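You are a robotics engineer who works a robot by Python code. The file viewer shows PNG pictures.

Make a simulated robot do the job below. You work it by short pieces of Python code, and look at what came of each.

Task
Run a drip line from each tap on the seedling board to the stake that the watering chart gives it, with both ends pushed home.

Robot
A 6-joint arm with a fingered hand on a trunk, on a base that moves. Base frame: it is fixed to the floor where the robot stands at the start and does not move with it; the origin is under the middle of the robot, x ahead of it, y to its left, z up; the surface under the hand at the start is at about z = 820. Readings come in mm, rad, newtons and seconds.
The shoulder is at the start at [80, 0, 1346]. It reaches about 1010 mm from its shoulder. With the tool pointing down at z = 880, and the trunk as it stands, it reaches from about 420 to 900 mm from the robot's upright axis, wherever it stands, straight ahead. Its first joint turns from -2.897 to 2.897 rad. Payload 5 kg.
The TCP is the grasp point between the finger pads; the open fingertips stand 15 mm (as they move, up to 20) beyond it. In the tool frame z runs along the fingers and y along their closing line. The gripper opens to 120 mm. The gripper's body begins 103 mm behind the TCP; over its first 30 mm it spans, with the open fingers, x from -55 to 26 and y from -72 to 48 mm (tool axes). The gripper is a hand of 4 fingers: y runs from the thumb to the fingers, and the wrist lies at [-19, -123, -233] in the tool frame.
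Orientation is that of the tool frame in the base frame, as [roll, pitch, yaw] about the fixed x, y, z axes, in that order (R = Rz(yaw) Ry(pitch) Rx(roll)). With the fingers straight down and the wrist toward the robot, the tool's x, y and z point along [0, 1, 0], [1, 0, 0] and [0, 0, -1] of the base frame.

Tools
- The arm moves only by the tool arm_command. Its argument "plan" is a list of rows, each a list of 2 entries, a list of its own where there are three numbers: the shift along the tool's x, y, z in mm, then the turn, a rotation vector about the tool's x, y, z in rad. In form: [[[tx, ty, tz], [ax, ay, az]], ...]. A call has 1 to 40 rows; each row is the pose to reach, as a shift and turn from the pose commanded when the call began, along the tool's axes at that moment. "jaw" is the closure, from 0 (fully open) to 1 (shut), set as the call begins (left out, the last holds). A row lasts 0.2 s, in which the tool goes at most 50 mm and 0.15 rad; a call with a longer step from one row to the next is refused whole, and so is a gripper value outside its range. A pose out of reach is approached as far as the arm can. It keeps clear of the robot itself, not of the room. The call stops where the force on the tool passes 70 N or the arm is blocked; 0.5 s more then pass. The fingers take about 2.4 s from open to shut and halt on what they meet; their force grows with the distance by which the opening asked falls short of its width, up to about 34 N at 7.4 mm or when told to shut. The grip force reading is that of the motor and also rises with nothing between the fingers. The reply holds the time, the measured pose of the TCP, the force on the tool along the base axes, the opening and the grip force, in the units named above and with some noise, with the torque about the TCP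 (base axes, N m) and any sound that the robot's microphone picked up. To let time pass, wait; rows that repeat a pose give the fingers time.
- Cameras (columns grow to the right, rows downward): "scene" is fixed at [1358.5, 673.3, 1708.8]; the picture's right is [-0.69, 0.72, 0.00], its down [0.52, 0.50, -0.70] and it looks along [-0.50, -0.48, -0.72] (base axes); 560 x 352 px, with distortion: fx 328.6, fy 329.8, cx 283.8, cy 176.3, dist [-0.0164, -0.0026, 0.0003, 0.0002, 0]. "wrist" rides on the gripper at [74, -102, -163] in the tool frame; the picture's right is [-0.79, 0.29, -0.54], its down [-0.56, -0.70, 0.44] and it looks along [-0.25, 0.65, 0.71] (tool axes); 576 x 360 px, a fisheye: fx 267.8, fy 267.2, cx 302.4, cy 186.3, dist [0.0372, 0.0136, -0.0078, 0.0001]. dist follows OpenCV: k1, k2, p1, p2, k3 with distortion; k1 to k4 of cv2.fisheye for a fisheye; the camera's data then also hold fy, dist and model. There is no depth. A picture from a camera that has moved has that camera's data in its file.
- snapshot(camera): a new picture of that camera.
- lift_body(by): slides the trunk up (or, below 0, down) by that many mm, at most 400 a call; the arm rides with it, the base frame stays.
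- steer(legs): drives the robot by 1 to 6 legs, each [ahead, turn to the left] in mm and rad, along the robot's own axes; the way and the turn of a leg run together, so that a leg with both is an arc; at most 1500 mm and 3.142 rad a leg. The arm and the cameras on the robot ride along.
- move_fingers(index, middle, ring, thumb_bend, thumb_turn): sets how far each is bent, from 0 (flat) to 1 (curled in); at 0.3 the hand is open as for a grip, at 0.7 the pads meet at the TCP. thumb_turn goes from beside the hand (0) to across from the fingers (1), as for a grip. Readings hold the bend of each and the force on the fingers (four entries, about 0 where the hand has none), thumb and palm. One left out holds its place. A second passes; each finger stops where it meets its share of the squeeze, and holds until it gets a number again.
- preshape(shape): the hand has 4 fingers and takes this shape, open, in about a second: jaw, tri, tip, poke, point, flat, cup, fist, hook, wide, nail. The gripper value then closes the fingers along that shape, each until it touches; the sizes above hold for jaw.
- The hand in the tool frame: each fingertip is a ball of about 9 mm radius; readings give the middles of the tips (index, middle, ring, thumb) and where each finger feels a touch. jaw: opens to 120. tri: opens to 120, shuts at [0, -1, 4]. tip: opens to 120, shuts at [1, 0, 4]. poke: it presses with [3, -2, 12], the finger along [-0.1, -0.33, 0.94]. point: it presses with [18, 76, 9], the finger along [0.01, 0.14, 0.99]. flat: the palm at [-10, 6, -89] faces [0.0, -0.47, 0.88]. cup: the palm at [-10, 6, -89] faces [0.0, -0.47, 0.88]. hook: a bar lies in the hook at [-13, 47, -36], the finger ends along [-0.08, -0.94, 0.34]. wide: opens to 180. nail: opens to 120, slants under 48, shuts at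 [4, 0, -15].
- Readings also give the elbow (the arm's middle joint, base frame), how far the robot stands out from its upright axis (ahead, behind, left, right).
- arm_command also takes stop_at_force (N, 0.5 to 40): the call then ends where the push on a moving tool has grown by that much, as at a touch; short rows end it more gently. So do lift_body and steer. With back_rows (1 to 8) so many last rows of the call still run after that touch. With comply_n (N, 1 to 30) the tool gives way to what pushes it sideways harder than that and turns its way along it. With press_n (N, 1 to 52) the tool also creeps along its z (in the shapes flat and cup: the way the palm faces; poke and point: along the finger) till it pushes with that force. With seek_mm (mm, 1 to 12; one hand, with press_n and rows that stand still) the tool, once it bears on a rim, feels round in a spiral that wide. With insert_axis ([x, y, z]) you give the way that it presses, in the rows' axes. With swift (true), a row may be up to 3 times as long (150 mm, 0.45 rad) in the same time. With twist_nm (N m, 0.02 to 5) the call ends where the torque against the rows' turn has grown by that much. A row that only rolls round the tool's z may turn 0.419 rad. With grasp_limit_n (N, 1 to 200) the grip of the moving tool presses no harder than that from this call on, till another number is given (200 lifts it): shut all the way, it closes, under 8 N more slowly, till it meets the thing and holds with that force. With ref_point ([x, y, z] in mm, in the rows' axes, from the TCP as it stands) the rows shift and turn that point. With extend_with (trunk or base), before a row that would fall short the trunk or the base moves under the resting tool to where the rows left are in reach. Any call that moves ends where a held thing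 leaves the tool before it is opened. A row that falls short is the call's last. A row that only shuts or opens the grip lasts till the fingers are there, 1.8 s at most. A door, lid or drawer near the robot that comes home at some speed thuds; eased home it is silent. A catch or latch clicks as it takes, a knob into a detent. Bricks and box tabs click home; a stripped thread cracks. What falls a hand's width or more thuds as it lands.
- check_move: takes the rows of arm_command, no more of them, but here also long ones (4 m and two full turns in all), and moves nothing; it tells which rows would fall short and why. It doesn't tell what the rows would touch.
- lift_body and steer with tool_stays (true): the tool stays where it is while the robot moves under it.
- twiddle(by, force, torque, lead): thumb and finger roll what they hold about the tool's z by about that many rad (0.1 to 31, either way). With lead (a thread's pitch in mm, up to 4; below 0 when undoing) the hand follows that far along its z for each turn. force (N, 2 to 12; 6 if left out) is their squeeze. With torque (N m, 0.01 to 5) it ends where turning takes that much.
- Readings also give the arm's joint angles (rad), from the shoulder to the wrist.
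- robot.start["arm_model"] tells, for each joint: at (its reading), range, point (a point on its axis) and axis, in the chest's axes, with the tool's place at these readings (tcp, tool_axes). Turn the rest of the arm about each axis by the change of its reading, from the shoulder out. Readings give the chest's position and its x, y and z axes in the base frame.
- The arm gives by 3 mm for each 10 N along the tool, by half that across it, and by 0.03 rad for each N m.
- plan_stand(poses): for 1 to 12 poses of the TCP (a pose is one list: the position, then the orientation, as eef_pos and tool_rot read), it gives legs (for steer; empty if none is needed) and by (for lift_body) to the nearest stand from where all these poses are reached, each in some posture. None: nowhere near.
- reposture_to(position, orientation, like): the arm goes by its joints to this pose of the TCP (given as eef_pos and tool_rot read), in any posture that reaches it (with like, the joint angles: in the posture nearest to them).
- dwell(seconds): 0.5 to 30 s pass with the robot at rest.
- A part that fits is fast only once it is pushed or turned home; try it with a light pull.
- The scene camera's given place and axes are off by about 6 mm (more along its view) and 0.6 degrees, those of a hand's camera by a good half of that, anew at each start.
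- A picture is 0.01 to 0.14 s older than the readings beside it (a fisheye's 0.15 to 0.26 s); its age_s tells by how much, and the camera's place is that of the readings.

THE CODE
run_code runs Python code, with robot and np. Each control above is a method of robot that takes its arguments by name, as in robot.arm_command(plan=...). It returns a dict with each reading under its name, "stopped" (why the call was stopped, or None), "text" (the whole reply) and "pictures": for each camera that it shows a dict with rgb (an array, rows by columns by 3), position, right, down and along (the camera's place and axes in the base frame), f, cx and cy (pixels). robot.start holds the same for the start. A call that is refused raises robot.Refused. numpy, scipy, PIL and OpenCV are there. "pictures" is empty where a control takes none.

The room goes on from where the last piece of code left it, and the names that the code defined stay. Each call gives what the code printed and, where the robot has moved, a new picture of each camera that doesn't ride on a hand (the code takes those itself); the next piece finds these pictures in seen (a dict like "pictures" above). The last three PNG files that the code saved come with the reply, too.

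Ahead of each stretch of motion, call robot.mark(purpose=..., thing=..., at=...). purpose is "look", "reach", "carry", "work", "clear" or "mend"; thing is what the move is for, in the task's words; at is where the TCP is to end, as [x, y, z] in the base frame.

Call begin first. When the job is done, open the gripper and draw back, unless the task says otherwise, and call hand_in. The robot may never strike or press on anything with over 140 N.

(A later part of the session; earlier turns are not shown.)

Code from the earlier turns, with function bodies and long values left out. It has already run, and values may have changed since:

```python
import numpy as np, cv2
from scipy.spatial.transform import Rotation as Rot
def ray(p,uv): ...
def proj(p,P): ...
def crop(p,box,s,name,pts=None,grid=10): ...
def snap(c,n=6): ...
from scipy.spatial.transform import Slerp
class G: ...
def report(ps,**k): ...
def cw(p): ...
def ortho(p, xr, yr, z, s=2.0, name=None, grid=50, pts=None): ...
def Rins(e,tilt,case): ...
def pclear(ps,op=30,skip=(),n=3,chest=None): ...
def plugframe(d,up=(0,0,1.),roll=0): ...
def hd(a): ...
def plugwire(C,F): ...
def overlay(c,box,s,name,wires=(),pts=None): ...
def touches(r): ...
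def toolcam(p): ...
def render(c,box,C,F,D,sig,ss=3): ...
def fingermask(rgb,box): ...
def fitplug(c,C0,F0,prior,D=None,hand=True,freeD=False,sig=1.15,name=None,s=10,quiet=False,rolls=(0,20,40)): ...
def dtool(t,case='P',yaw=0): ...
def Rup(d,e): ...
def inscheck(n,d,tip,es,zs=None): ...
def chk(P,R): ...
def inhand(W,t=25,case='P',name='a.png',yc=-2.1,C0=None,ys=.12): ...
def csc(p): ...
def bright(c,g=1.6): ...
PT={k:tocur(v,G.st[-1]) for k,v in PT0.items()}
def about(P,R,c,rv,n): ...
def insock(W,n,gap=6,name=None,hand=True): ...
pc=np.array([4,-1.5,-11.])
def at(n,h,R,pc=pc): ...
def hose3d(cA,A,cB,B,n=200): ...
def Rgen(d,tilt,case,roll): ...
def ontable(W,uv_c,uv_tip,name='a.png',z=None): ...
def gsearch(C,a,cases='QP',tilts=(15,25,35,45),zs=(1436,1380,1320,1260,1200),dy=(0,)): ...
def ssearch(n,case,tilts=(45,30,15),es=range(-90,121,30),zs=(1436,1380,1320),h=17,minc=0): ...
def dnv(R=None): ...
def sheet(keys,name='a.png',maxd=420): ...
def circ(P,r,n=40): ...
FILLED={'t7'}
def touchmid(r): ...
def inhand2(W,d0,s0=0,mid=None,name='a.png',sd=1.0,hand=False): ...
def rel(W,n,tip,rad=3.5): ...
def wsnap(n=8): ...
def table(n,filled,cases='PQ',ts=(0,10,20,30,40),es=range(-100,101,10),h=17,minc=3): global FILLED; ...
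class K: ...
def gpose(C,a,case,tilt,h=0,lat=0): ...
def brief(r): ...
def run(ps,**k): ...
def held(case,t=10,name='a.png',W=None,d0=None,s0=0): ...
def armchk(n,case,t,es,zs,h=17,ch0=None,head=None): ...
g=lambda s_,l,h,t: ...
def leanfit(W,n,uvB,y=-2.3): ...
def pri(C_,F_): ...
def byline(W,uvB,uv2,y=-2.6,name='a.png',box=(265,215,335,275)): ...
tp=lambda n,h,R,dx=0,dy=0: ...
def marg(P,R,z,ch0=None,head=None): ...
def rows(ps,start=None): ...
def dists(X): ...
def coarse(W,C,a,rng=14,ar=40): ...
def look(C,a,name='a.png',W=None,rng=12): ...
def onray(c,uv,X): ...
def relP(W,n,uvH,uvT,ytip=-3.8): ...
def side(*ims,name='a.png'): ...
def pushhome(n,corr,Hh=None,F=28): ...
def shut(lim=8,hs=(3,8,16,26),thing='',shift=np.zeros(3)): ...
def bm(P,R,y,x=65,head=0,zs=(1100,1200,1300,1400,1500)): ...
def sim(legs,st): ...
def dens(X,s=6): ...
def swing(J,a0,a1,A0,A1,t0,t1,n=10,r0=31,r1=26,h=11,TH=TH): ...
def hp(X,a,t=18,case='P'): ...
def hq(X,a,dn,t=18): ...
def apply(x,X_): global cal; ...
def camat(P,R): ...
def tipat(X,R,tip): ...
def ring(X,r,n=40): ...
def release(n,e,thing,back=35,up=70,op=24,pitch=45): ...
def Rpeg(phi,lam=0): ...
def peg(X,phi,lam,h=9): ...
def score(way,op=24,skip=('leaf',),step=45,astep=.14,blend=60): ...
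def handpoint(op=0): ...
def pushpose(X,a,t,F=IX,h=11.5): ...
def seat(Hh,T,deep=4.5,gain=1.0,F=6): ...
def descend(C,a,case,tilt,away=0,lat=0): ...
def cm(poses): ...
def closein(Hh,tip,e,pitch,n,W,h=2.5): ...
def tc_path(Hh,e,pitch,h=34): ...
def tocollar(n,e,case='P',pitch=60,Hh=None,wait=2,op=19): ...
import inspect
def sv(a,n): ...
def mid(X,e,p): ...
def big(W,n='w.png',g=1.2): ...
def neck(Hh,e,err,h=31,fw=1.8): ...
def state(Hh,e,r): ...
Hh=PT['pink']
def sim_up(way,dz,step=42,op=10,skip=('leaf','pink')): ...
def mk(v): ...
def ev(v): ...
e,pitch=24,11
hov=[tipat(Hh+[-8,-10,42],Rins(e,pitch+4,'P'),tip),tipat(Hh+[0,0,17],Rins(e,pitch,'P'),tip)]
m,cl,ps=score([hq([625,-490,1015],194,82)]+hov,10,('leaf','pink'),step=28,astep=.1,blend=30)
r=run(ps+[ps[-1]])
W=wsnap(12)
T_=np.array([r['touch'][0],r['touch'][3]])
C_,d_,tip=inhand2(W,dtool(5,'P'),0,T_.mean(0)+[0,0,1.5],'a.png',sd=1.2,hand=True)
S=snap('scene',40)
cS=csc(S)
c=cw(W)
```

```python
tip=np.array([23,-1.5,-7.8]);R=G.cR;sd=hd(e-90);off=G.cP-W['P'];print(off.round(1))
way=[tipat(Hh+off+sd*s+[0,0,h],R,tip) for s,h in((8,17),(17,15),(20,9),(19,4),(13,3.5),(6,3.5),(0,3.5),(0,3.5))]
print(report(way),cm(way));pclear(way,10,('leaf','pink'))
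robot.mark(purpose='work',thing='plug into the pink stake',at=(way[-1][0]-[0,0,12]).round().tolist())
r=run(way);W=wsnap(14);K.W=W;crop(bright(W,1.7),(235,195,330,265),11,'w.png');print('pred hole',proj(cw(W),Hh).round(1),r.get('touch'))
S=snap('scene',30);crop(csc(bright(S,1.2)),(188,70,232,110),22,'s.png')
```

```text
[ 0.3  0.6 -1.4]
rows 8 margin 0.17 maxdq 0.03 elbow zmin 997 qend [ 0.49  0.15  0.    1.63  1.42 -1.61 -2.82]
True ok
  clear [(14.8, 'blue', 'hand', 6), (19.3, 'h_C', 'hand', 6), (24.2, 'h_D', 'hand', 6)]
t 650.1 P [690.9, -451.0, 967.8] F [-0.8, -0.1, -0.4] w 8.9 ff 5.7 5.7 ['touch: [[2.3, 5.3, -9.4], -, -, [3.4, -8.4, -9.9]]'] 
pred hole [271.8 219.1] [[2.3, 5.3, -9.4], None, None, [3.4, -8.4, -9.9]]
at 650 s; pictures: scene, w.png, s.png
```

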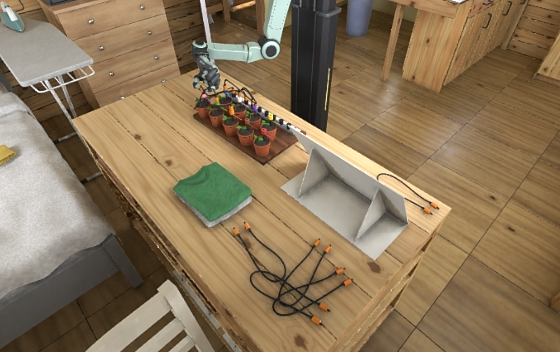

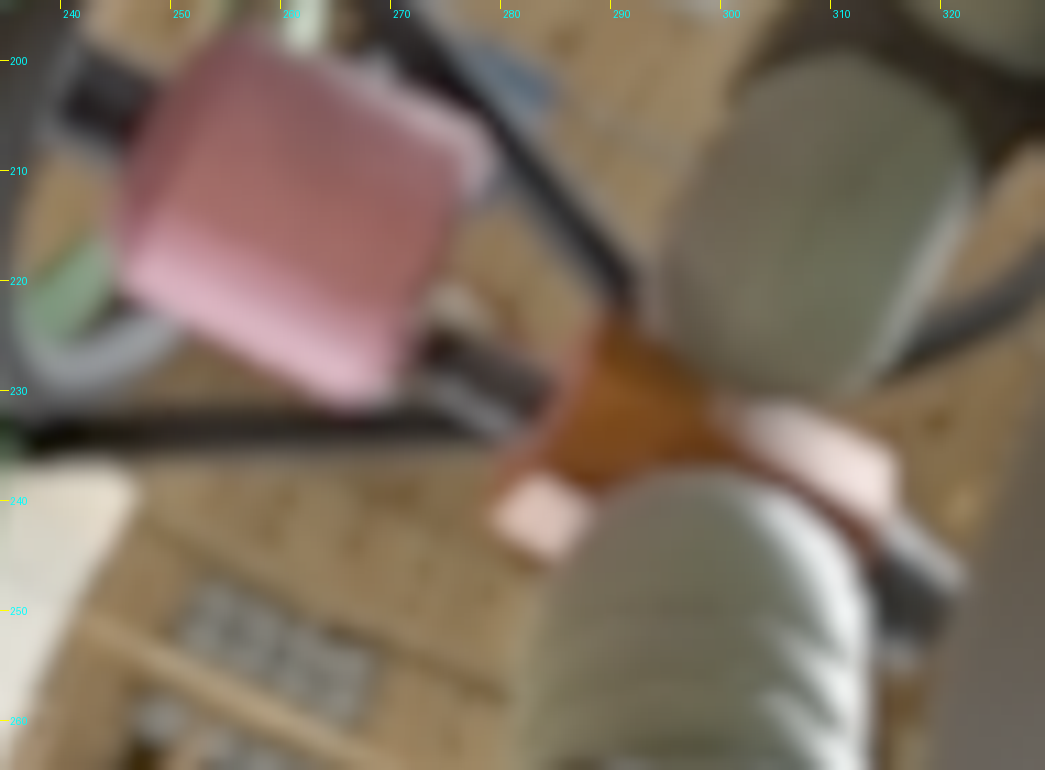

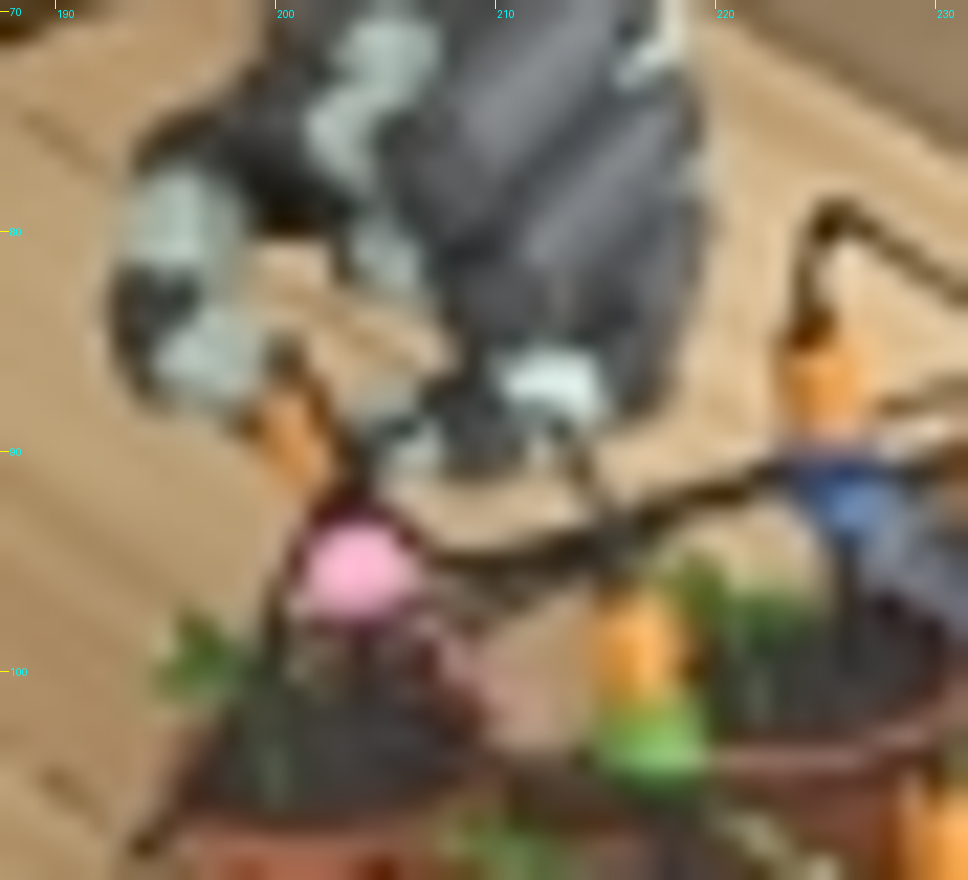

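```python
T_=np.array([r['touch'][0],r['touch'][3]]);C_,d_,tip=inhand2(W,dtool(3,'P'),0,T_.mean(0)+[0,0,1.0],'a.png',sd=.7,hand=False)
for y in(-1,-1.8,-2.6): Hq,T,tp=relP(W,'pink',(272.8,219.6),(273,226.3),y)
cS=csc(S);overlay(csc(bright(S,1.2)),(192,80,216,102),40,'s.png',[plugwire(W['P']+W['R']@C_,plugframe(W['R']@d_,up=(1,0,0))),np.array([[PT['pink']+10*hd(a),PT['pink']+10*hd(a+30)] for a in range(0,360,30)])]);pass
```

```text
cost 0.357 C [ 2.95 -1.32 -6.83] d [ 1.   -0.08 -0.02] tilt -1.3 yaw -4.4 tip [23.38 -2.89 -7.3 ] pinch along -0.0 off [-0.06 -0.24 -1.82]
tip tool [22.6 -1.  -3.7] hole-PT [-0.  -0.   0.8] tip-hole [5.3 0.3 2.5] view [0.56 0.83 0.06]
tip tool [23.  -1.8 -5. ] hole-PT [-0.  -0.   0.8] tip-hole [ 4.4 -1.   2.4] view [0.56 0.83 0.06]
tip tool [23.4 -2.6 -6.3] hole-PT [-0.  -0.   0.8] tip-hole [ 3.5 -2.2  2.2] view [0.56 0.83 0.06]
at 650 s; pictures: a.png, s.png
```

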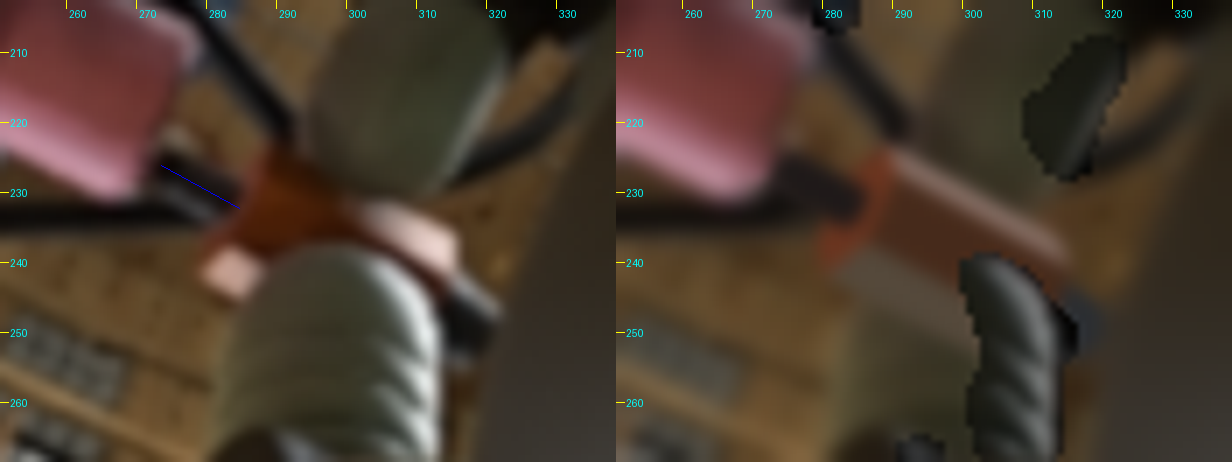

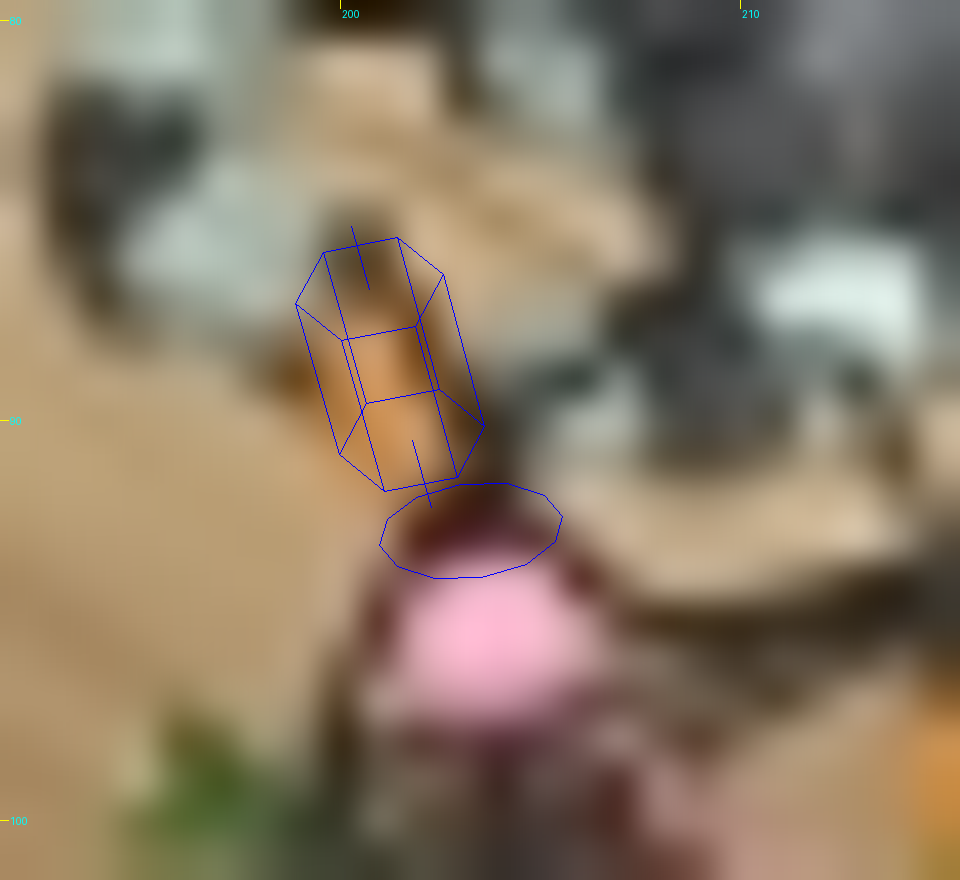

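```python
Hq,T,tp=relP(W,'pink',(272.8,219.6),(273,226.3),-2.9)
P=G.cP+[*(Hq-T)[:2],0];R=G.cR
r=run([(P+[0,0,z],R) for z in(0.6,.3,-1,-2.3,-3.6,-4.9,-6.2)],stop_at_force=2.5)
W=wsnap(12);K.W=W;crop(bright(W,1.8),(245,200,325,262),12,'w.png');print('pred hole',proj(cw(W),Hq).round(1))
```

```text
tip tool [23.5 -2.9 -6.8] hole-PT [-0.  -0.   0.8] tip-hole [ 3.2 -2.7  2.2] view [0.56 0.83 0.06]
t 651.8 P [686.1, -447.9, 966.8] F [-0.1, 0.0, 0.7] w 8.9 ff 5.8 6.3 ['touch: [[2.2, 5.3, -10.3], -, -, [2.5, -7.4, -10.6]]'] stopped in row 6: the force on the tool changed by as much as was aske
pred hole [272.8 228. ]
at 652 s; pictures: scene, w.png
```

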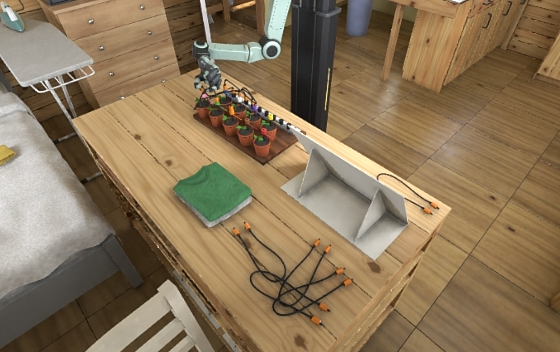

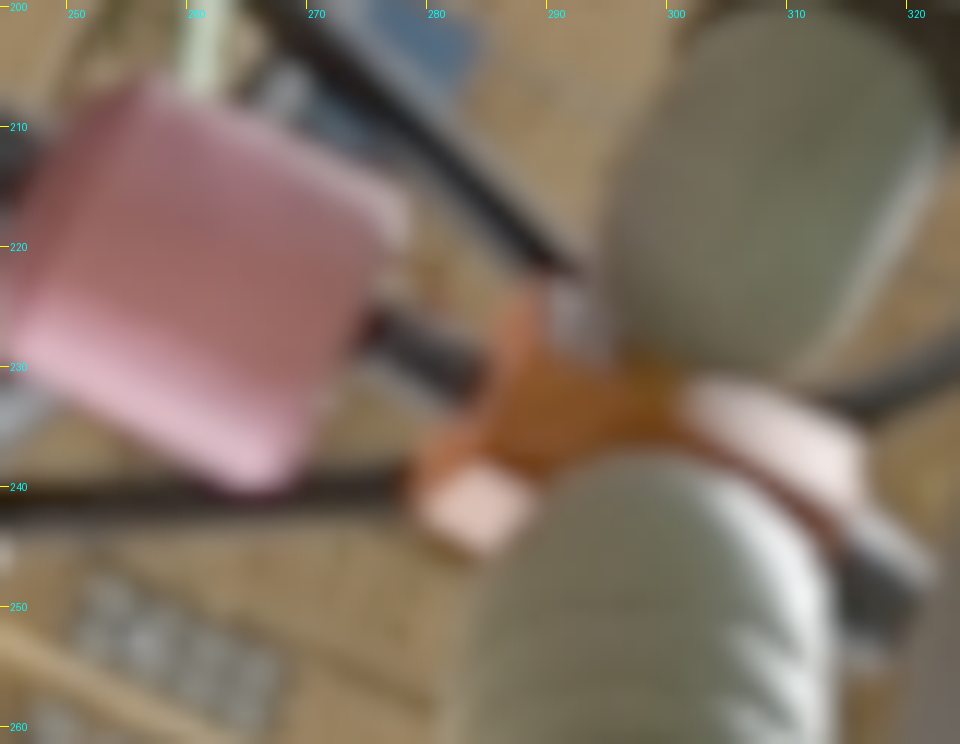

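```python
vw=np.array([.56,.83,0]);lat=np.array([.83,-.56,0])
P=G.P.copy();R=G.cR;print((G.P-W['P']).round(1))
P=W['P']+[0.3,.6,0]+1.0*lat
r=run([(P+[0,0,1.5],R),(P+2.5*vw+[0,0,1.2],R),(P+2.5*vw,R)])
P=G.cP.copy()
r=run([(P,R)]*3,press_n=2,insert_axis=dnv());W=wsnap(10);K.W=W;crop(bright(W,1.8),(245,200,325,262),12,'w.png');print('pred hole',proj(cw(W),Hq).round(1),(W['P']+W['R']@tp-Hq).round(1))
```

```text
[0. 0. 0.]
t 652.8 P [691.4, -445.2, 966.8] F [0.3, 0.9, 2.3] w 8.9 ff 6.0 5.7 ['touch: [[1.5, 5.0, -8.8], -, -, [2.5, -6.9, -9.8]]'] 
t 653.5 P [691.1, -445.1, 966.6] F [0.3, 0.1, 1.2] w 8.8 ff 5.1 5.4 ['mean force: [-0.59, 0.23, 2.19]', 'touch: [[3.5, 4.8, -10.1], -, -, [0.9, -8.2, -10.6]]'] 
pred hole [274.3 226.1] [ 3.5  4.1 -0.3]
at 654 s; pictures: scene, w.png
```

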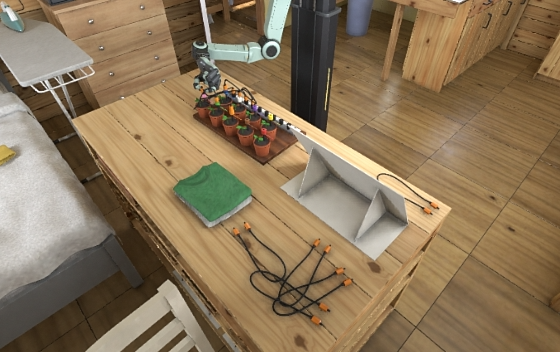

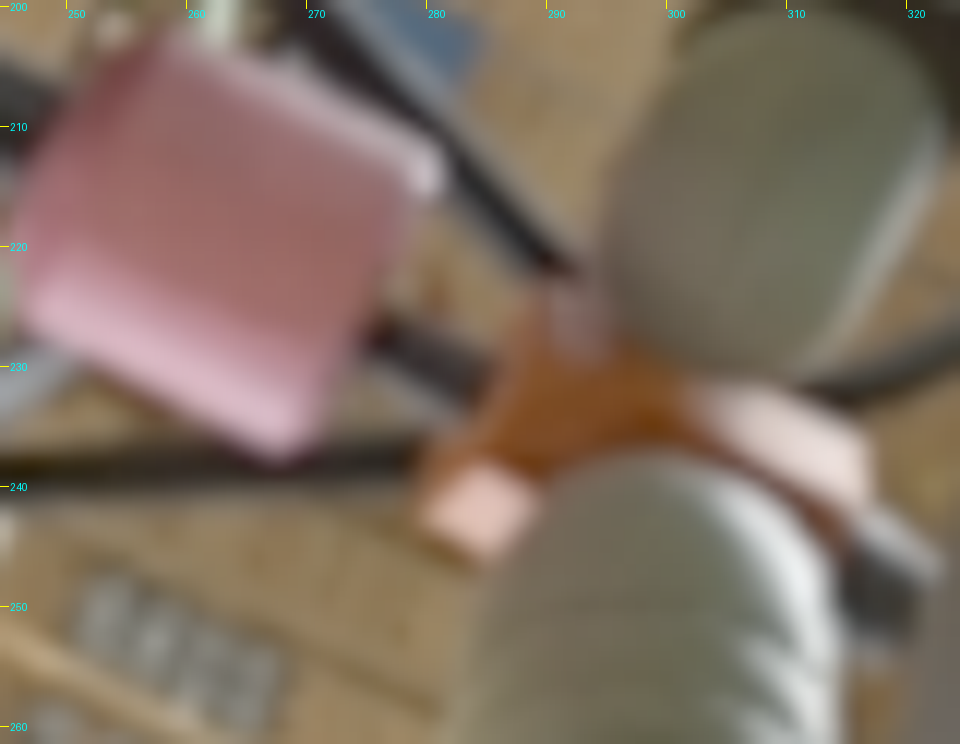

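```python
P=G.cP.copy();R=G.cR
r=run([(P-vw*s-lat*min(s*.5,1.3),R) for s in(1,2,3,4,5,6,6.5,6.5)],press_n=2.2,insert_axis=dnv());W=wsnap(10);K.W=W;crop(bright(W,1.8),(245,200,325,262),12,'w.png');print('pred hole',proj(cw(W),Hq).round(1),(W['P']+W['R']@tp-Hq).round(1))
```

```text
t 655.3 P [685.5, -451.7, 966.9] F [-0.6, 0.0, 1.1] w 8.8 ff 5.7 5.7 ['touch: [[2.1, 5.2, -10.6], -, -, [2.0, -9.1, -9.9]]'] 
pred hole [271.9 228.3] [-2.5 -0.7 -0.1]
at 655 s; pictures: scene, w.png
```

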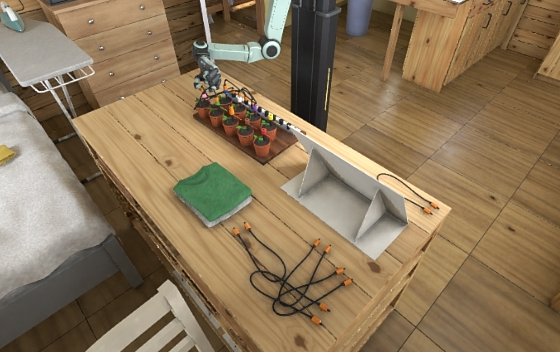

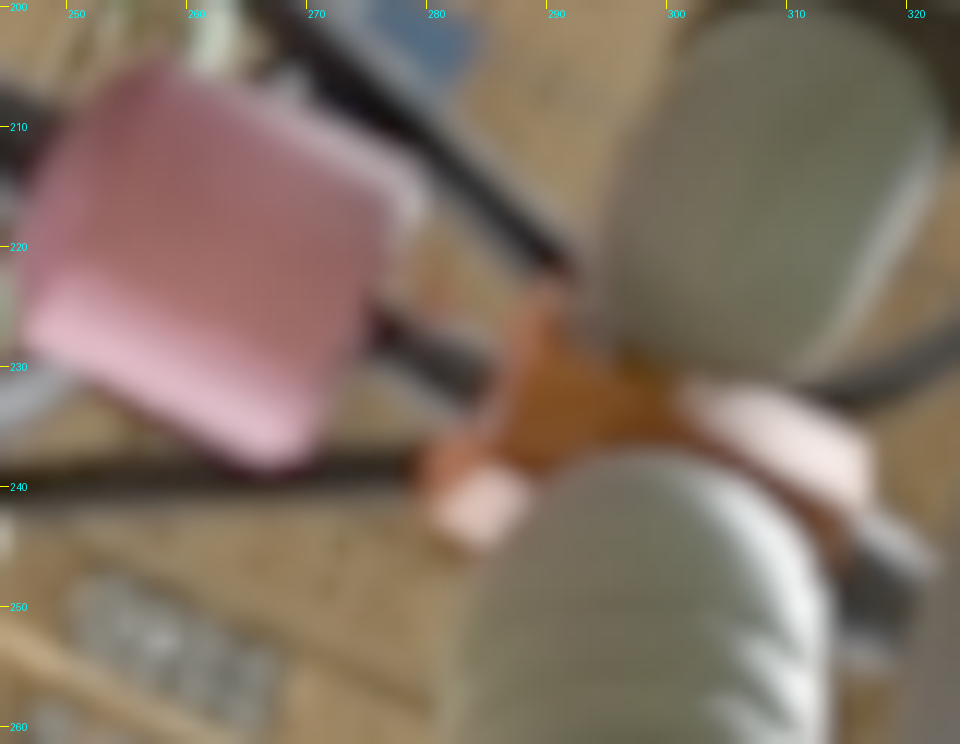

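```python
W=wsnap(40);K.W=W;crop(bright(W,2.0),(270,215,326,258),20,'w.png')
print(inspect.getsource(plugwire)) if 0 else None
import itertools
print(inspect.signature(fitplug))
print(np.mean([robot.dwell.__name__ is None]))
```

```text
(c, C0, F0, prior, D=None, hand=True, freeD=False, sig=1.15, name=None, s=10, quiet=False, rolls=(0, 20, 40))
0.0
at 655 s; pictures: w.png
```

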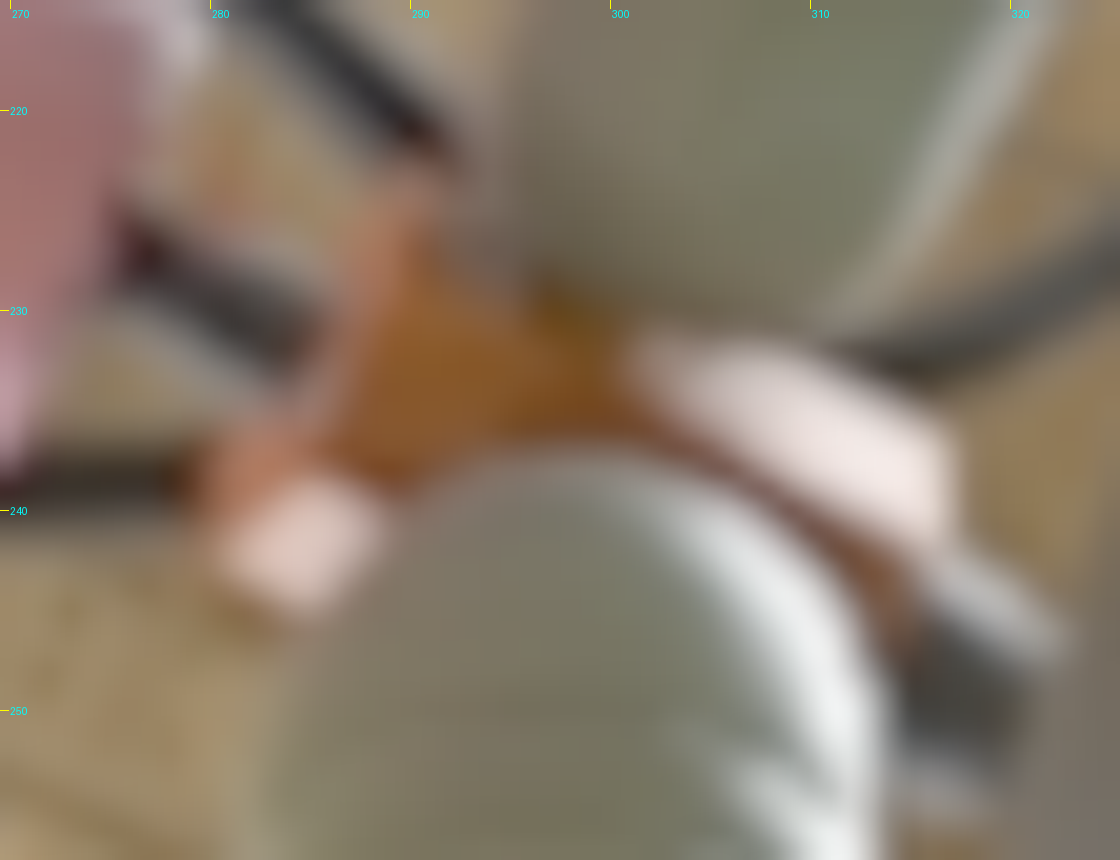

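```python
from scipy.optimize import least_squares
tc=toolcam(W)
def cornerfit(tc,obs,y0,x0=(2.5,-1.4,-9,5,0),rolls=range(0,60,15)):
    # obs: list of (k,end,uv) k=vertex index or None for axis, end=axial coordinate
    best=None
    for sgn in(1,-1):
      for r0 in range(0,360,30):
        def f(x):
            t,ps_,ro=np.radians(x[3:6]);d=np.array([np.cos(t)*np.cos(ps_),np.sin(ps_),np.sin(t)*np.cos(ps_)]);F=plugframe(d,up=(0,1.,0));o=[]
            for k,s,uv in obs:
                X=x[:3]+d*s+(0 if k is None else 7.5*(np.cos(ro+sgn*k*np.pi/3)*F[:,1]+np.sin(ro+sgn*k*np.pi/3)*F[:,2]))
                o+=list((proj(tc,X)-uv)/.5)
            return np.r_[o,(x[1]-y0)/.5]
        s=least_squares(f,np.r_[x0,r0])
        if best is None or s.cost<best.cost: best=s
    x=best.x;t,ps_=np.radians(x[3:5]);d=np.array([np.cos(t)*np.cos(ps_),np.sin(ps_),np.sin(t)*np.cos(ps_)]);sd=np.sqrt(np.diag(np.linalg.inv(best.jac.T@best.jac)))
    print('cost %.1f'%best.cost,x.round(1),'sd',sd.round(1),'tip',(x[:3]+20.5*d).round(1));return x[:3],d
C_,d_=cornerfit(tc,[(0,11,(280,242)),(1,11,(284.7,237.5)),(2,11,(290.3,226.3)),(3,11,(290,222)),(5,11,(279,237.5)),(3,-11,(316.8,236.3)),(2,-11,(316.3,242.3)),(None,19.5,(275.8,226.8)),(None,-14,(318,249.3))],-1.4)
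tp=C_+20.5*d_;Hq=onray(cw(W),(273.8,226.5),PT['pink']);v=W['P']+W['R']@tp-Hq;print(v.round(1),'along view %.1f lat %.1f'%(v@vw,v@lat),(Hq-PT['pink']).round(1))
```

```text
cost 32.7 [  3.1  -2.6  -9.7  27.7  12.  233.5] sd [0.3 0.4 0.7 1.5 0.9 1.8] tip [20.9  1.6 -0.4]
[3.3 5.2 0.7] along view 6.2 lat -0.2 [-1.5  0.9  1.4]
at 655 s; pictures: none, as the robot has not moved
```

```python
P=G.cP.copy();R=G.cR
r=run([(P-vw*s,R) for s in(1,2,3,3.8,4.2,4.2)],press_n=2.5,insert_axis=dnv());W=wsnap(10);K.W=W;crop(bright(W,1.8),(245,200,325,262),12,'w.png');print('pred hole',proj(cw(W),Hq).round(1),(W['P']+W['R']@np.array([23.5,-2.9,-6.8])-PT['pink']).round(1))
```

```text
t 656.7 P [683.9, -451.8, 964.5] F [2.2, 3.0, 2.4] w 7.9 ff 8.5 5.5 ['touch: [[8.7, 6.1, -8.5], -, -, [6.3, -8.5, -8.6]]'] 
pred hole [276.2 228.7] [-5.  -3.3 -1.8]
at 657 s; pictures: scene, w.png
```

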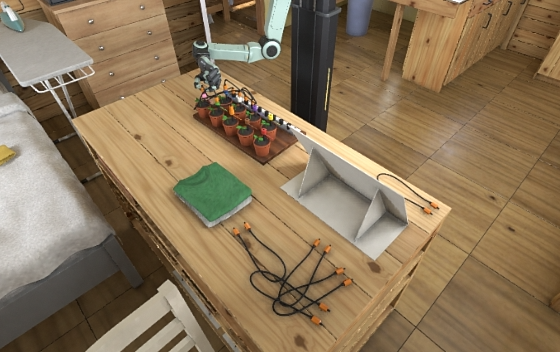

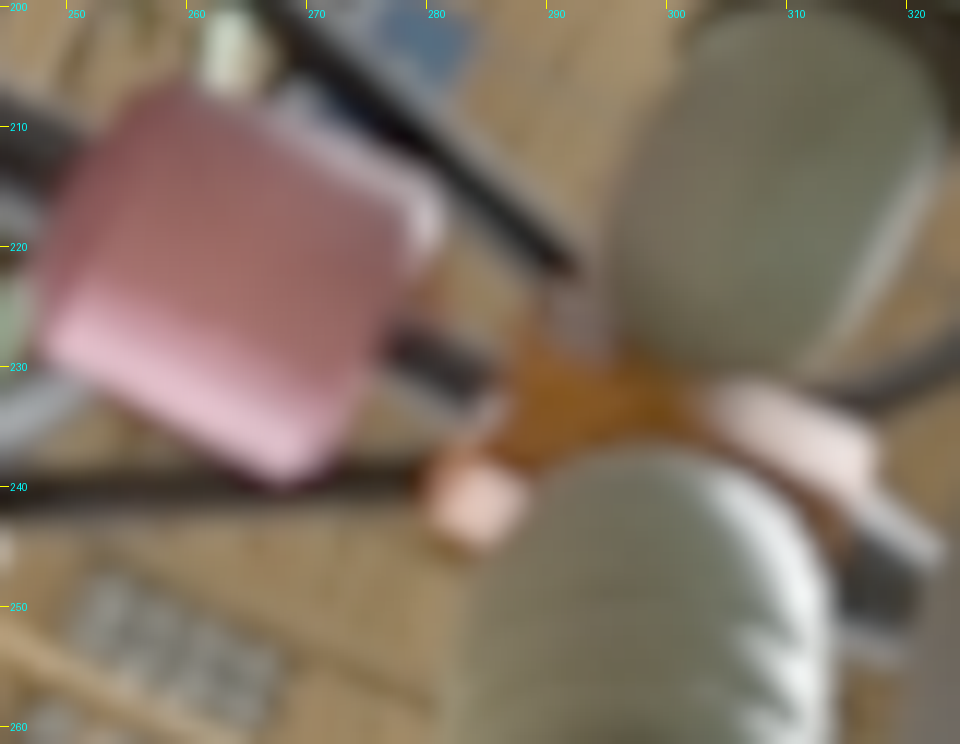

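```python
P=G.cP.copy();R=G.cR;print((G.cP-G.P).round(1))
r=run([(P+vw*s,R) for s in(.8,1.6,2,2,2,2)],press_n=7,insert_axis=dnv());W=wsnap(10);K.W=W
Hh=onray(cw(W),(279,229),PT['pink'])
overlay(cw(bright(W,1.8)),(245,200,330,265),11,'a.png',[plugwire(PT['pink']+[0,0,17.2],plugframe([0,0,-1.],up=(1,0,0)))]);T_=np.array([r['touch'][0],r['touch'][3]]);print((W['P']+W['R']@T_.mean(0)-PT['pink']).round(1))
```

```text
[-0.3 -0.1 -0.1]
t 658.2 P [685.1, -452.0, 960.3] F [-0.2, 0.9, 4.4] w 7.9 ff 8.0 6.6 ['mean force: [-0.07, 1.36, 4.59]', 'touch: [[4.1, 6.5, -8.7], -, -, [2.3, -7.8, -8.8]]'] 
[-2.2  0.3 16.1]
at 658 s; pictures: scene, a.png
```

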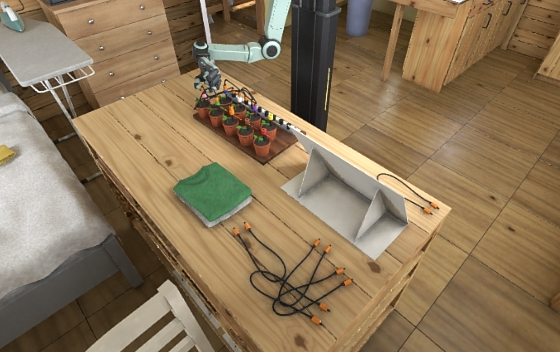

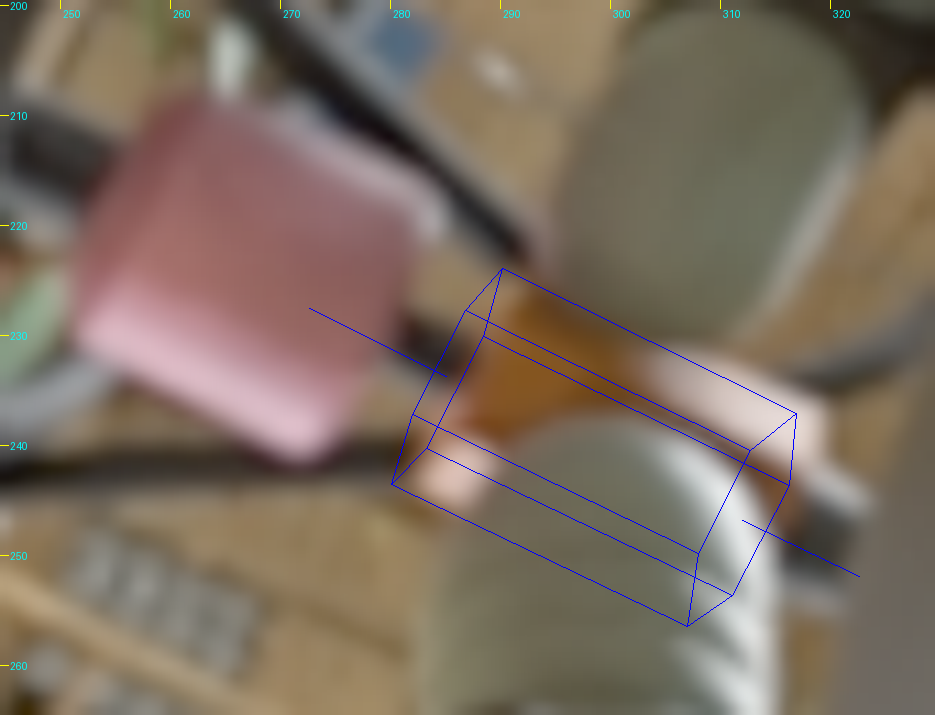

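```python
P=G.cP+.6*vw;R=G.cR
r=run([(P,R)]*6,press_n=12.5,insert_axis=dnv(),jaw=1,grasp_limit_n=15);W=wsnap(10);K.W=W
overlay(cw(bright(W,1.8)),(245,200,330,265),11,'a.png',[plugwire(PT['pink']+[0,0,17.2],plugframe([0,0,-1.],up=(1,0,0)))]);T_=np.array([r['touch'][0],r['touch'][3]]);print((W['P']+W['R']@T_.mean(0)-PT['pink']).round(1),'snap' in r['text'])
```

```text
t 659.6 P [685.6, -451.0, 957.8] F [-1.0, 2.1, 10.8] w 5.4 ff 16.4 13.4 ['mean force: [-1.17, 0.97, 8.92]', 'touch: [[2.1, 4.8, -8.8], -, -, [-0.1, -7.9, -9.8]]'] 
[-1.5 -0.2 15.5] False
at 660 s; pictures: scene, a.png
```

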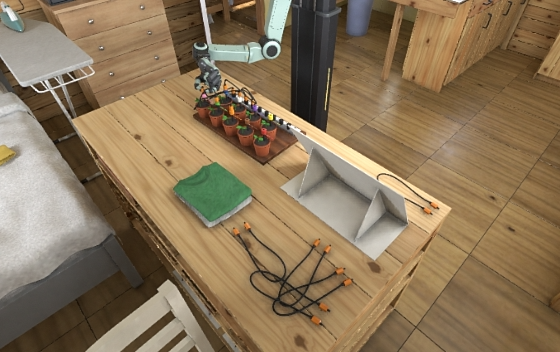

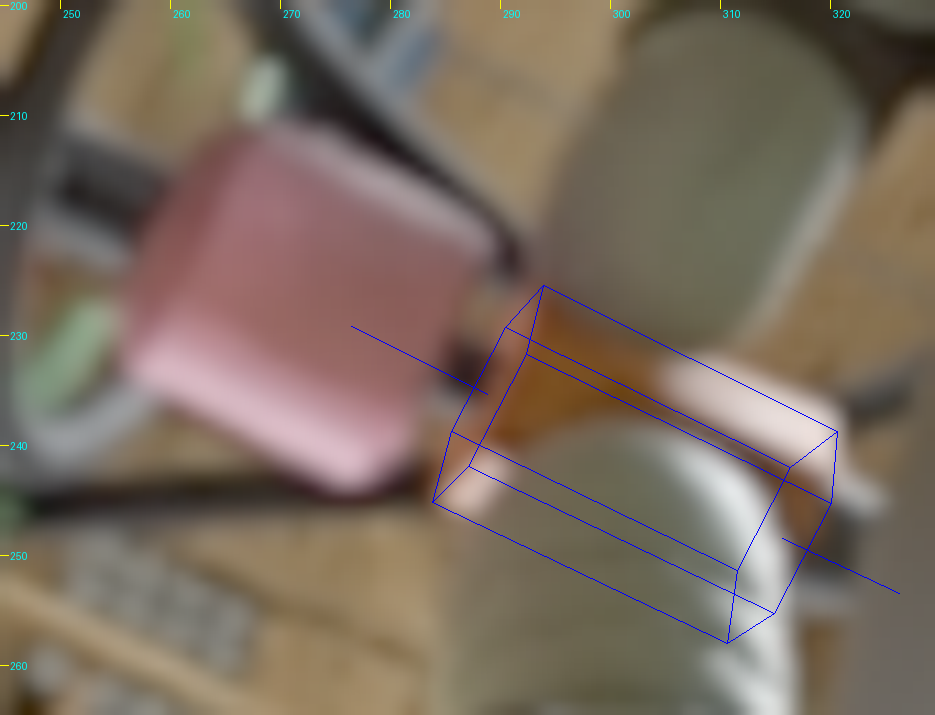

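```python
P=G.cP+[-.3,.6,0];R=G.cR
r=run([(P,R)]*8,press_n=20,insert_axis=dnv(),jaw=1,grasp_limit_n=30);W=wsnap(10);K.W=W
overlay(cw(bright(W,1.8)),(245,200,330,265),11,'a.png',[plugwire(PT['pink']+[0,0,11],plugframe([0,0,-1.],up=(1,0,0)))]);print('snap' in r['text'],[None if t is None else (t-PT['pink']).round(1) for t in touches(r)])
```

```text
t 661.7 P [685.2, -451.8, 953.7] F [-0.6, 1.1, 19.3] w 4.0 ff 34.7 27.4 ['mean force: [-0.47, -0.48, 15.85]', 'touch: [[1.9, 5.1, -7.3], -, -, [0.8, -8.7, -9.0]]', 'heard: snap'] 
True [array([-3.2,  6.5,  9.3]), None, None, array([ 1.1, -6.7, 10.8])]
at 662 s; pictures: scene, a.png
```

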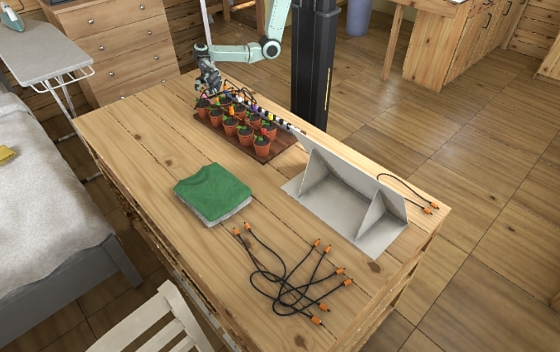

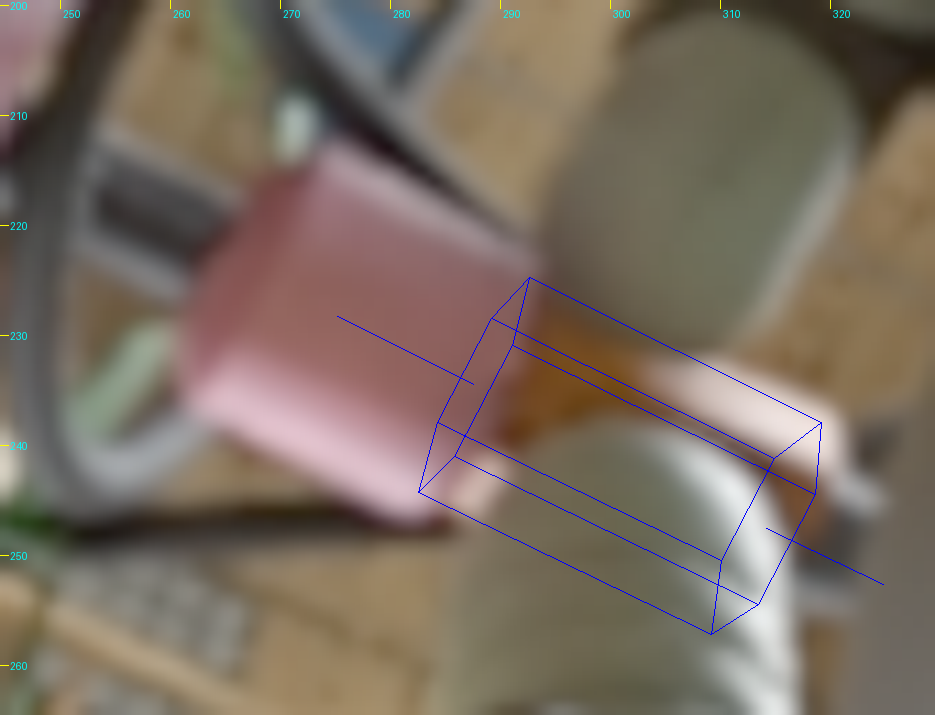

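```python
def release2(n,e,thing,back=40,up=70,op=26,pitch=None,go=True):
    R=G.cR;P=G.P.copy();b=-hd(e);c0=P+R@pc;sl=Slerp([0,1],Rot.from_matrix([R,R if pitch is None else Rins(e,pitch,'P')]))
    ps=[(P+[0,0,z],R) for z in(-1,1.5,3)]
    for u,z,t in((.2,7,0),(.5,16,.25),(.85,up*.5,.55),(1,up*.8,.85),(1,up,1)):
        Rr=sl(t).as_matrix();ps.append((c0+b*back*u+[0,0,z]-Rr@pc,Rr))
    ok=report(ps);pclear(ps,op,('leaf',n));t=cm(ps);assert ok and t=='ok',t
    FILLED.add(n);robot.mark(purpose='clear',thing=thing,at=ps[-1][0].round().tolist())
    return run(ps,jaw=1-op/120)
r=release2('pink',24,'plug in the pink stake',back=35,up=85,pitch=28)
W=wsnap(8);big(W,g=1.2);S=snap('scene',16);crop(csc(bright(S,1.1)),(185,55,315,160),9,'s.png')
```

```text
rows 8 margin 0.13 maxdq 0.17 elbow zmin 995 qend [ 0.51  0.23  0.    1.92  1.28 -1.84 -2.3 ]
  clear [(3.4, 'blue', 'hand', 4), (5.8, 'h_C', 'hand', 4), (7.2, 'h_D', 'hand', 0)]
t 663.8 P [654.1, -465.7, 1033.8] F [-0.8, 0.5, 0.4] w 27.1 ff 0.1 0.0 []
at 664 s; pictures: scene, w.png, s.png
```

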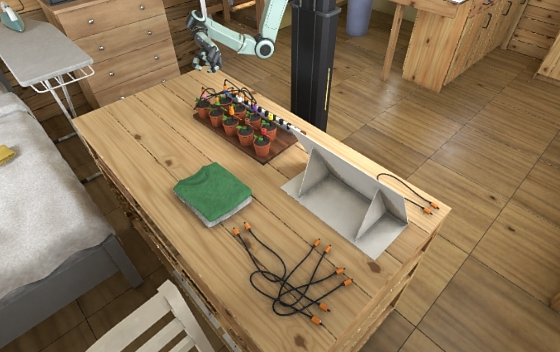

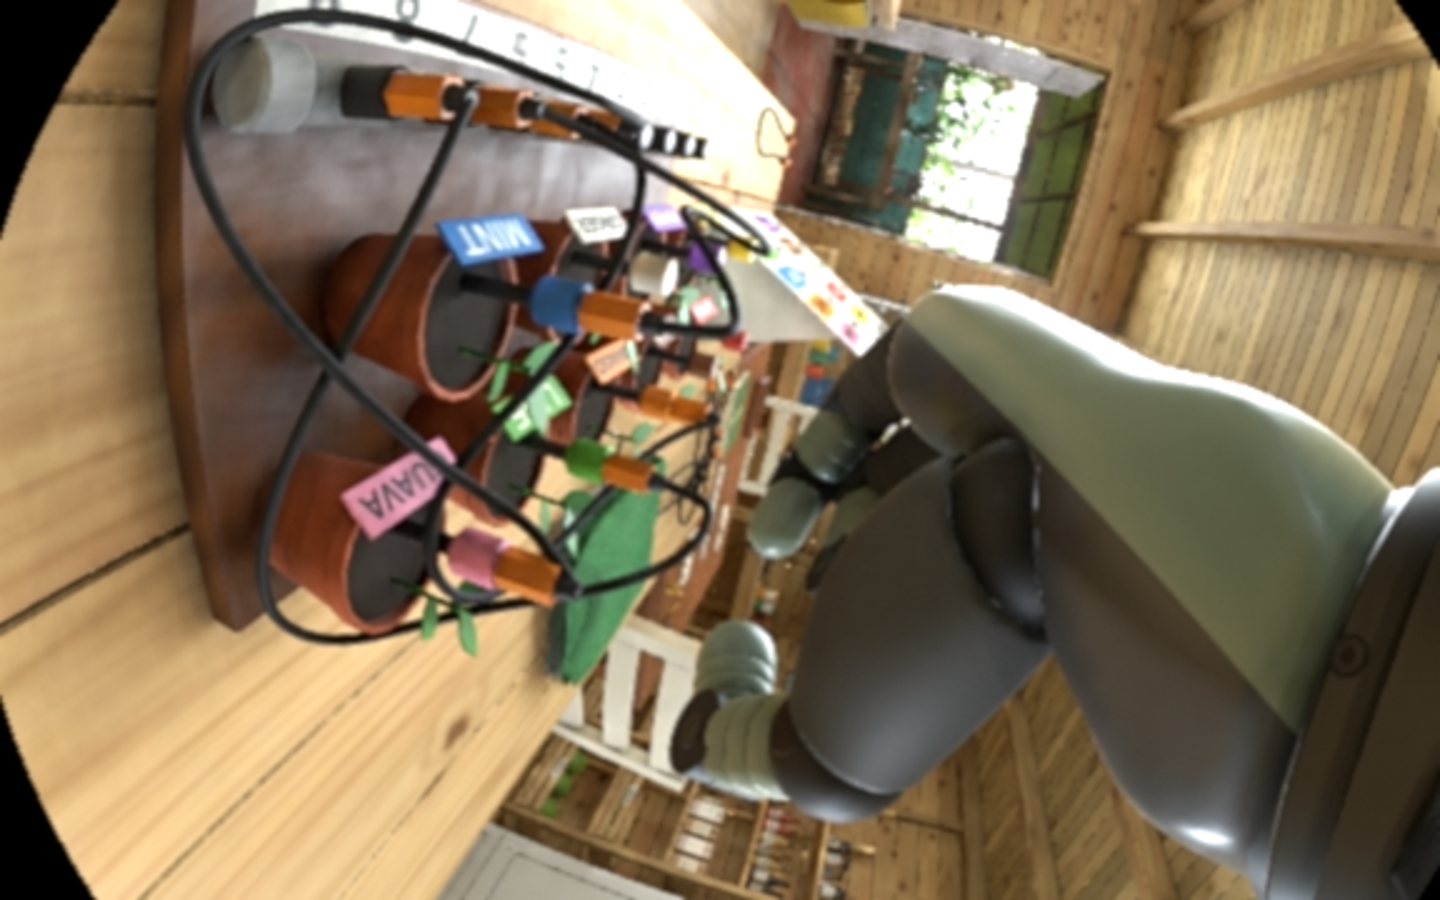

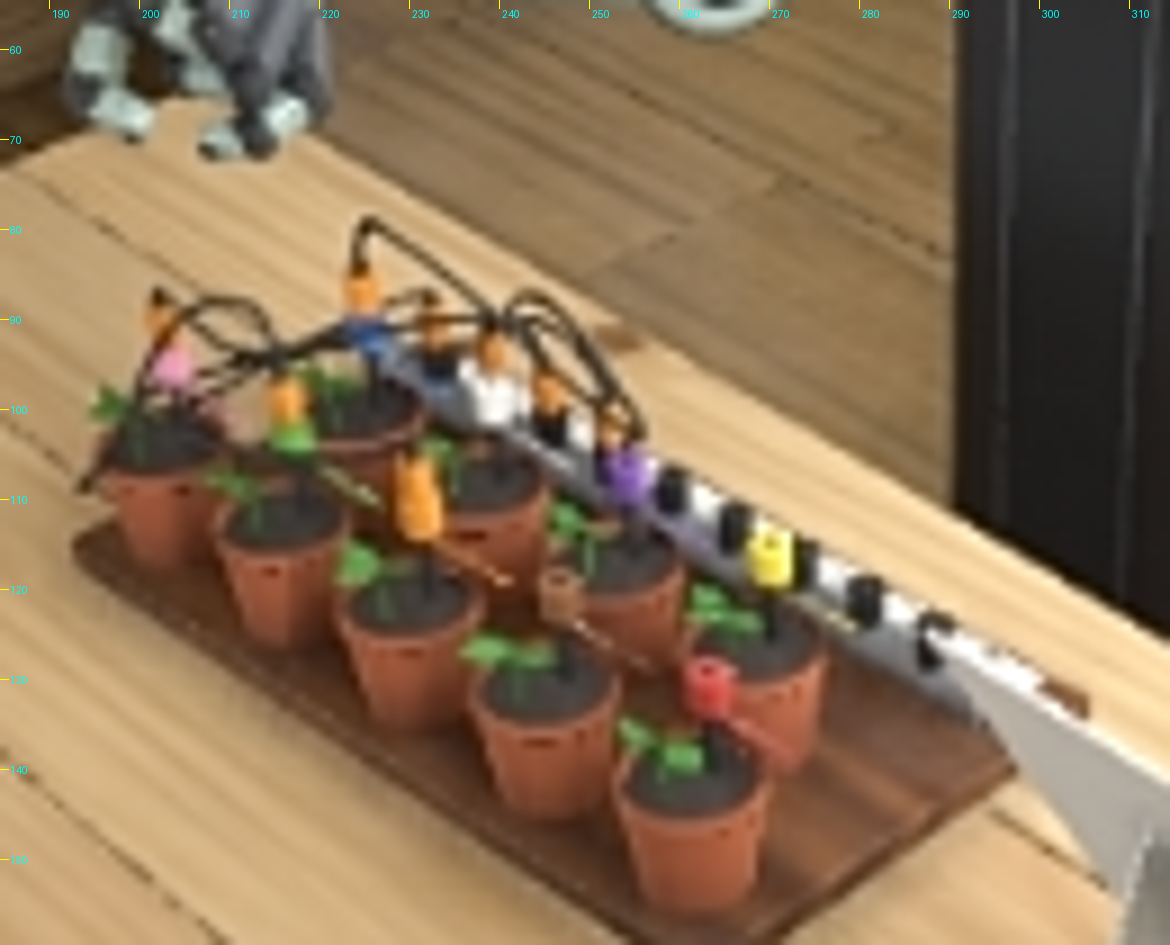

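```python
S=snap('scene',60);cS=csc(S);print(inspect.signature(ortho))
crop(cS,(220,210,370,335),9,'s.png')
```

```text
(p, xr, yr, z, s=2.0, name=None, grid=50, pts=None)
at 664 s; pictures: s.png
```

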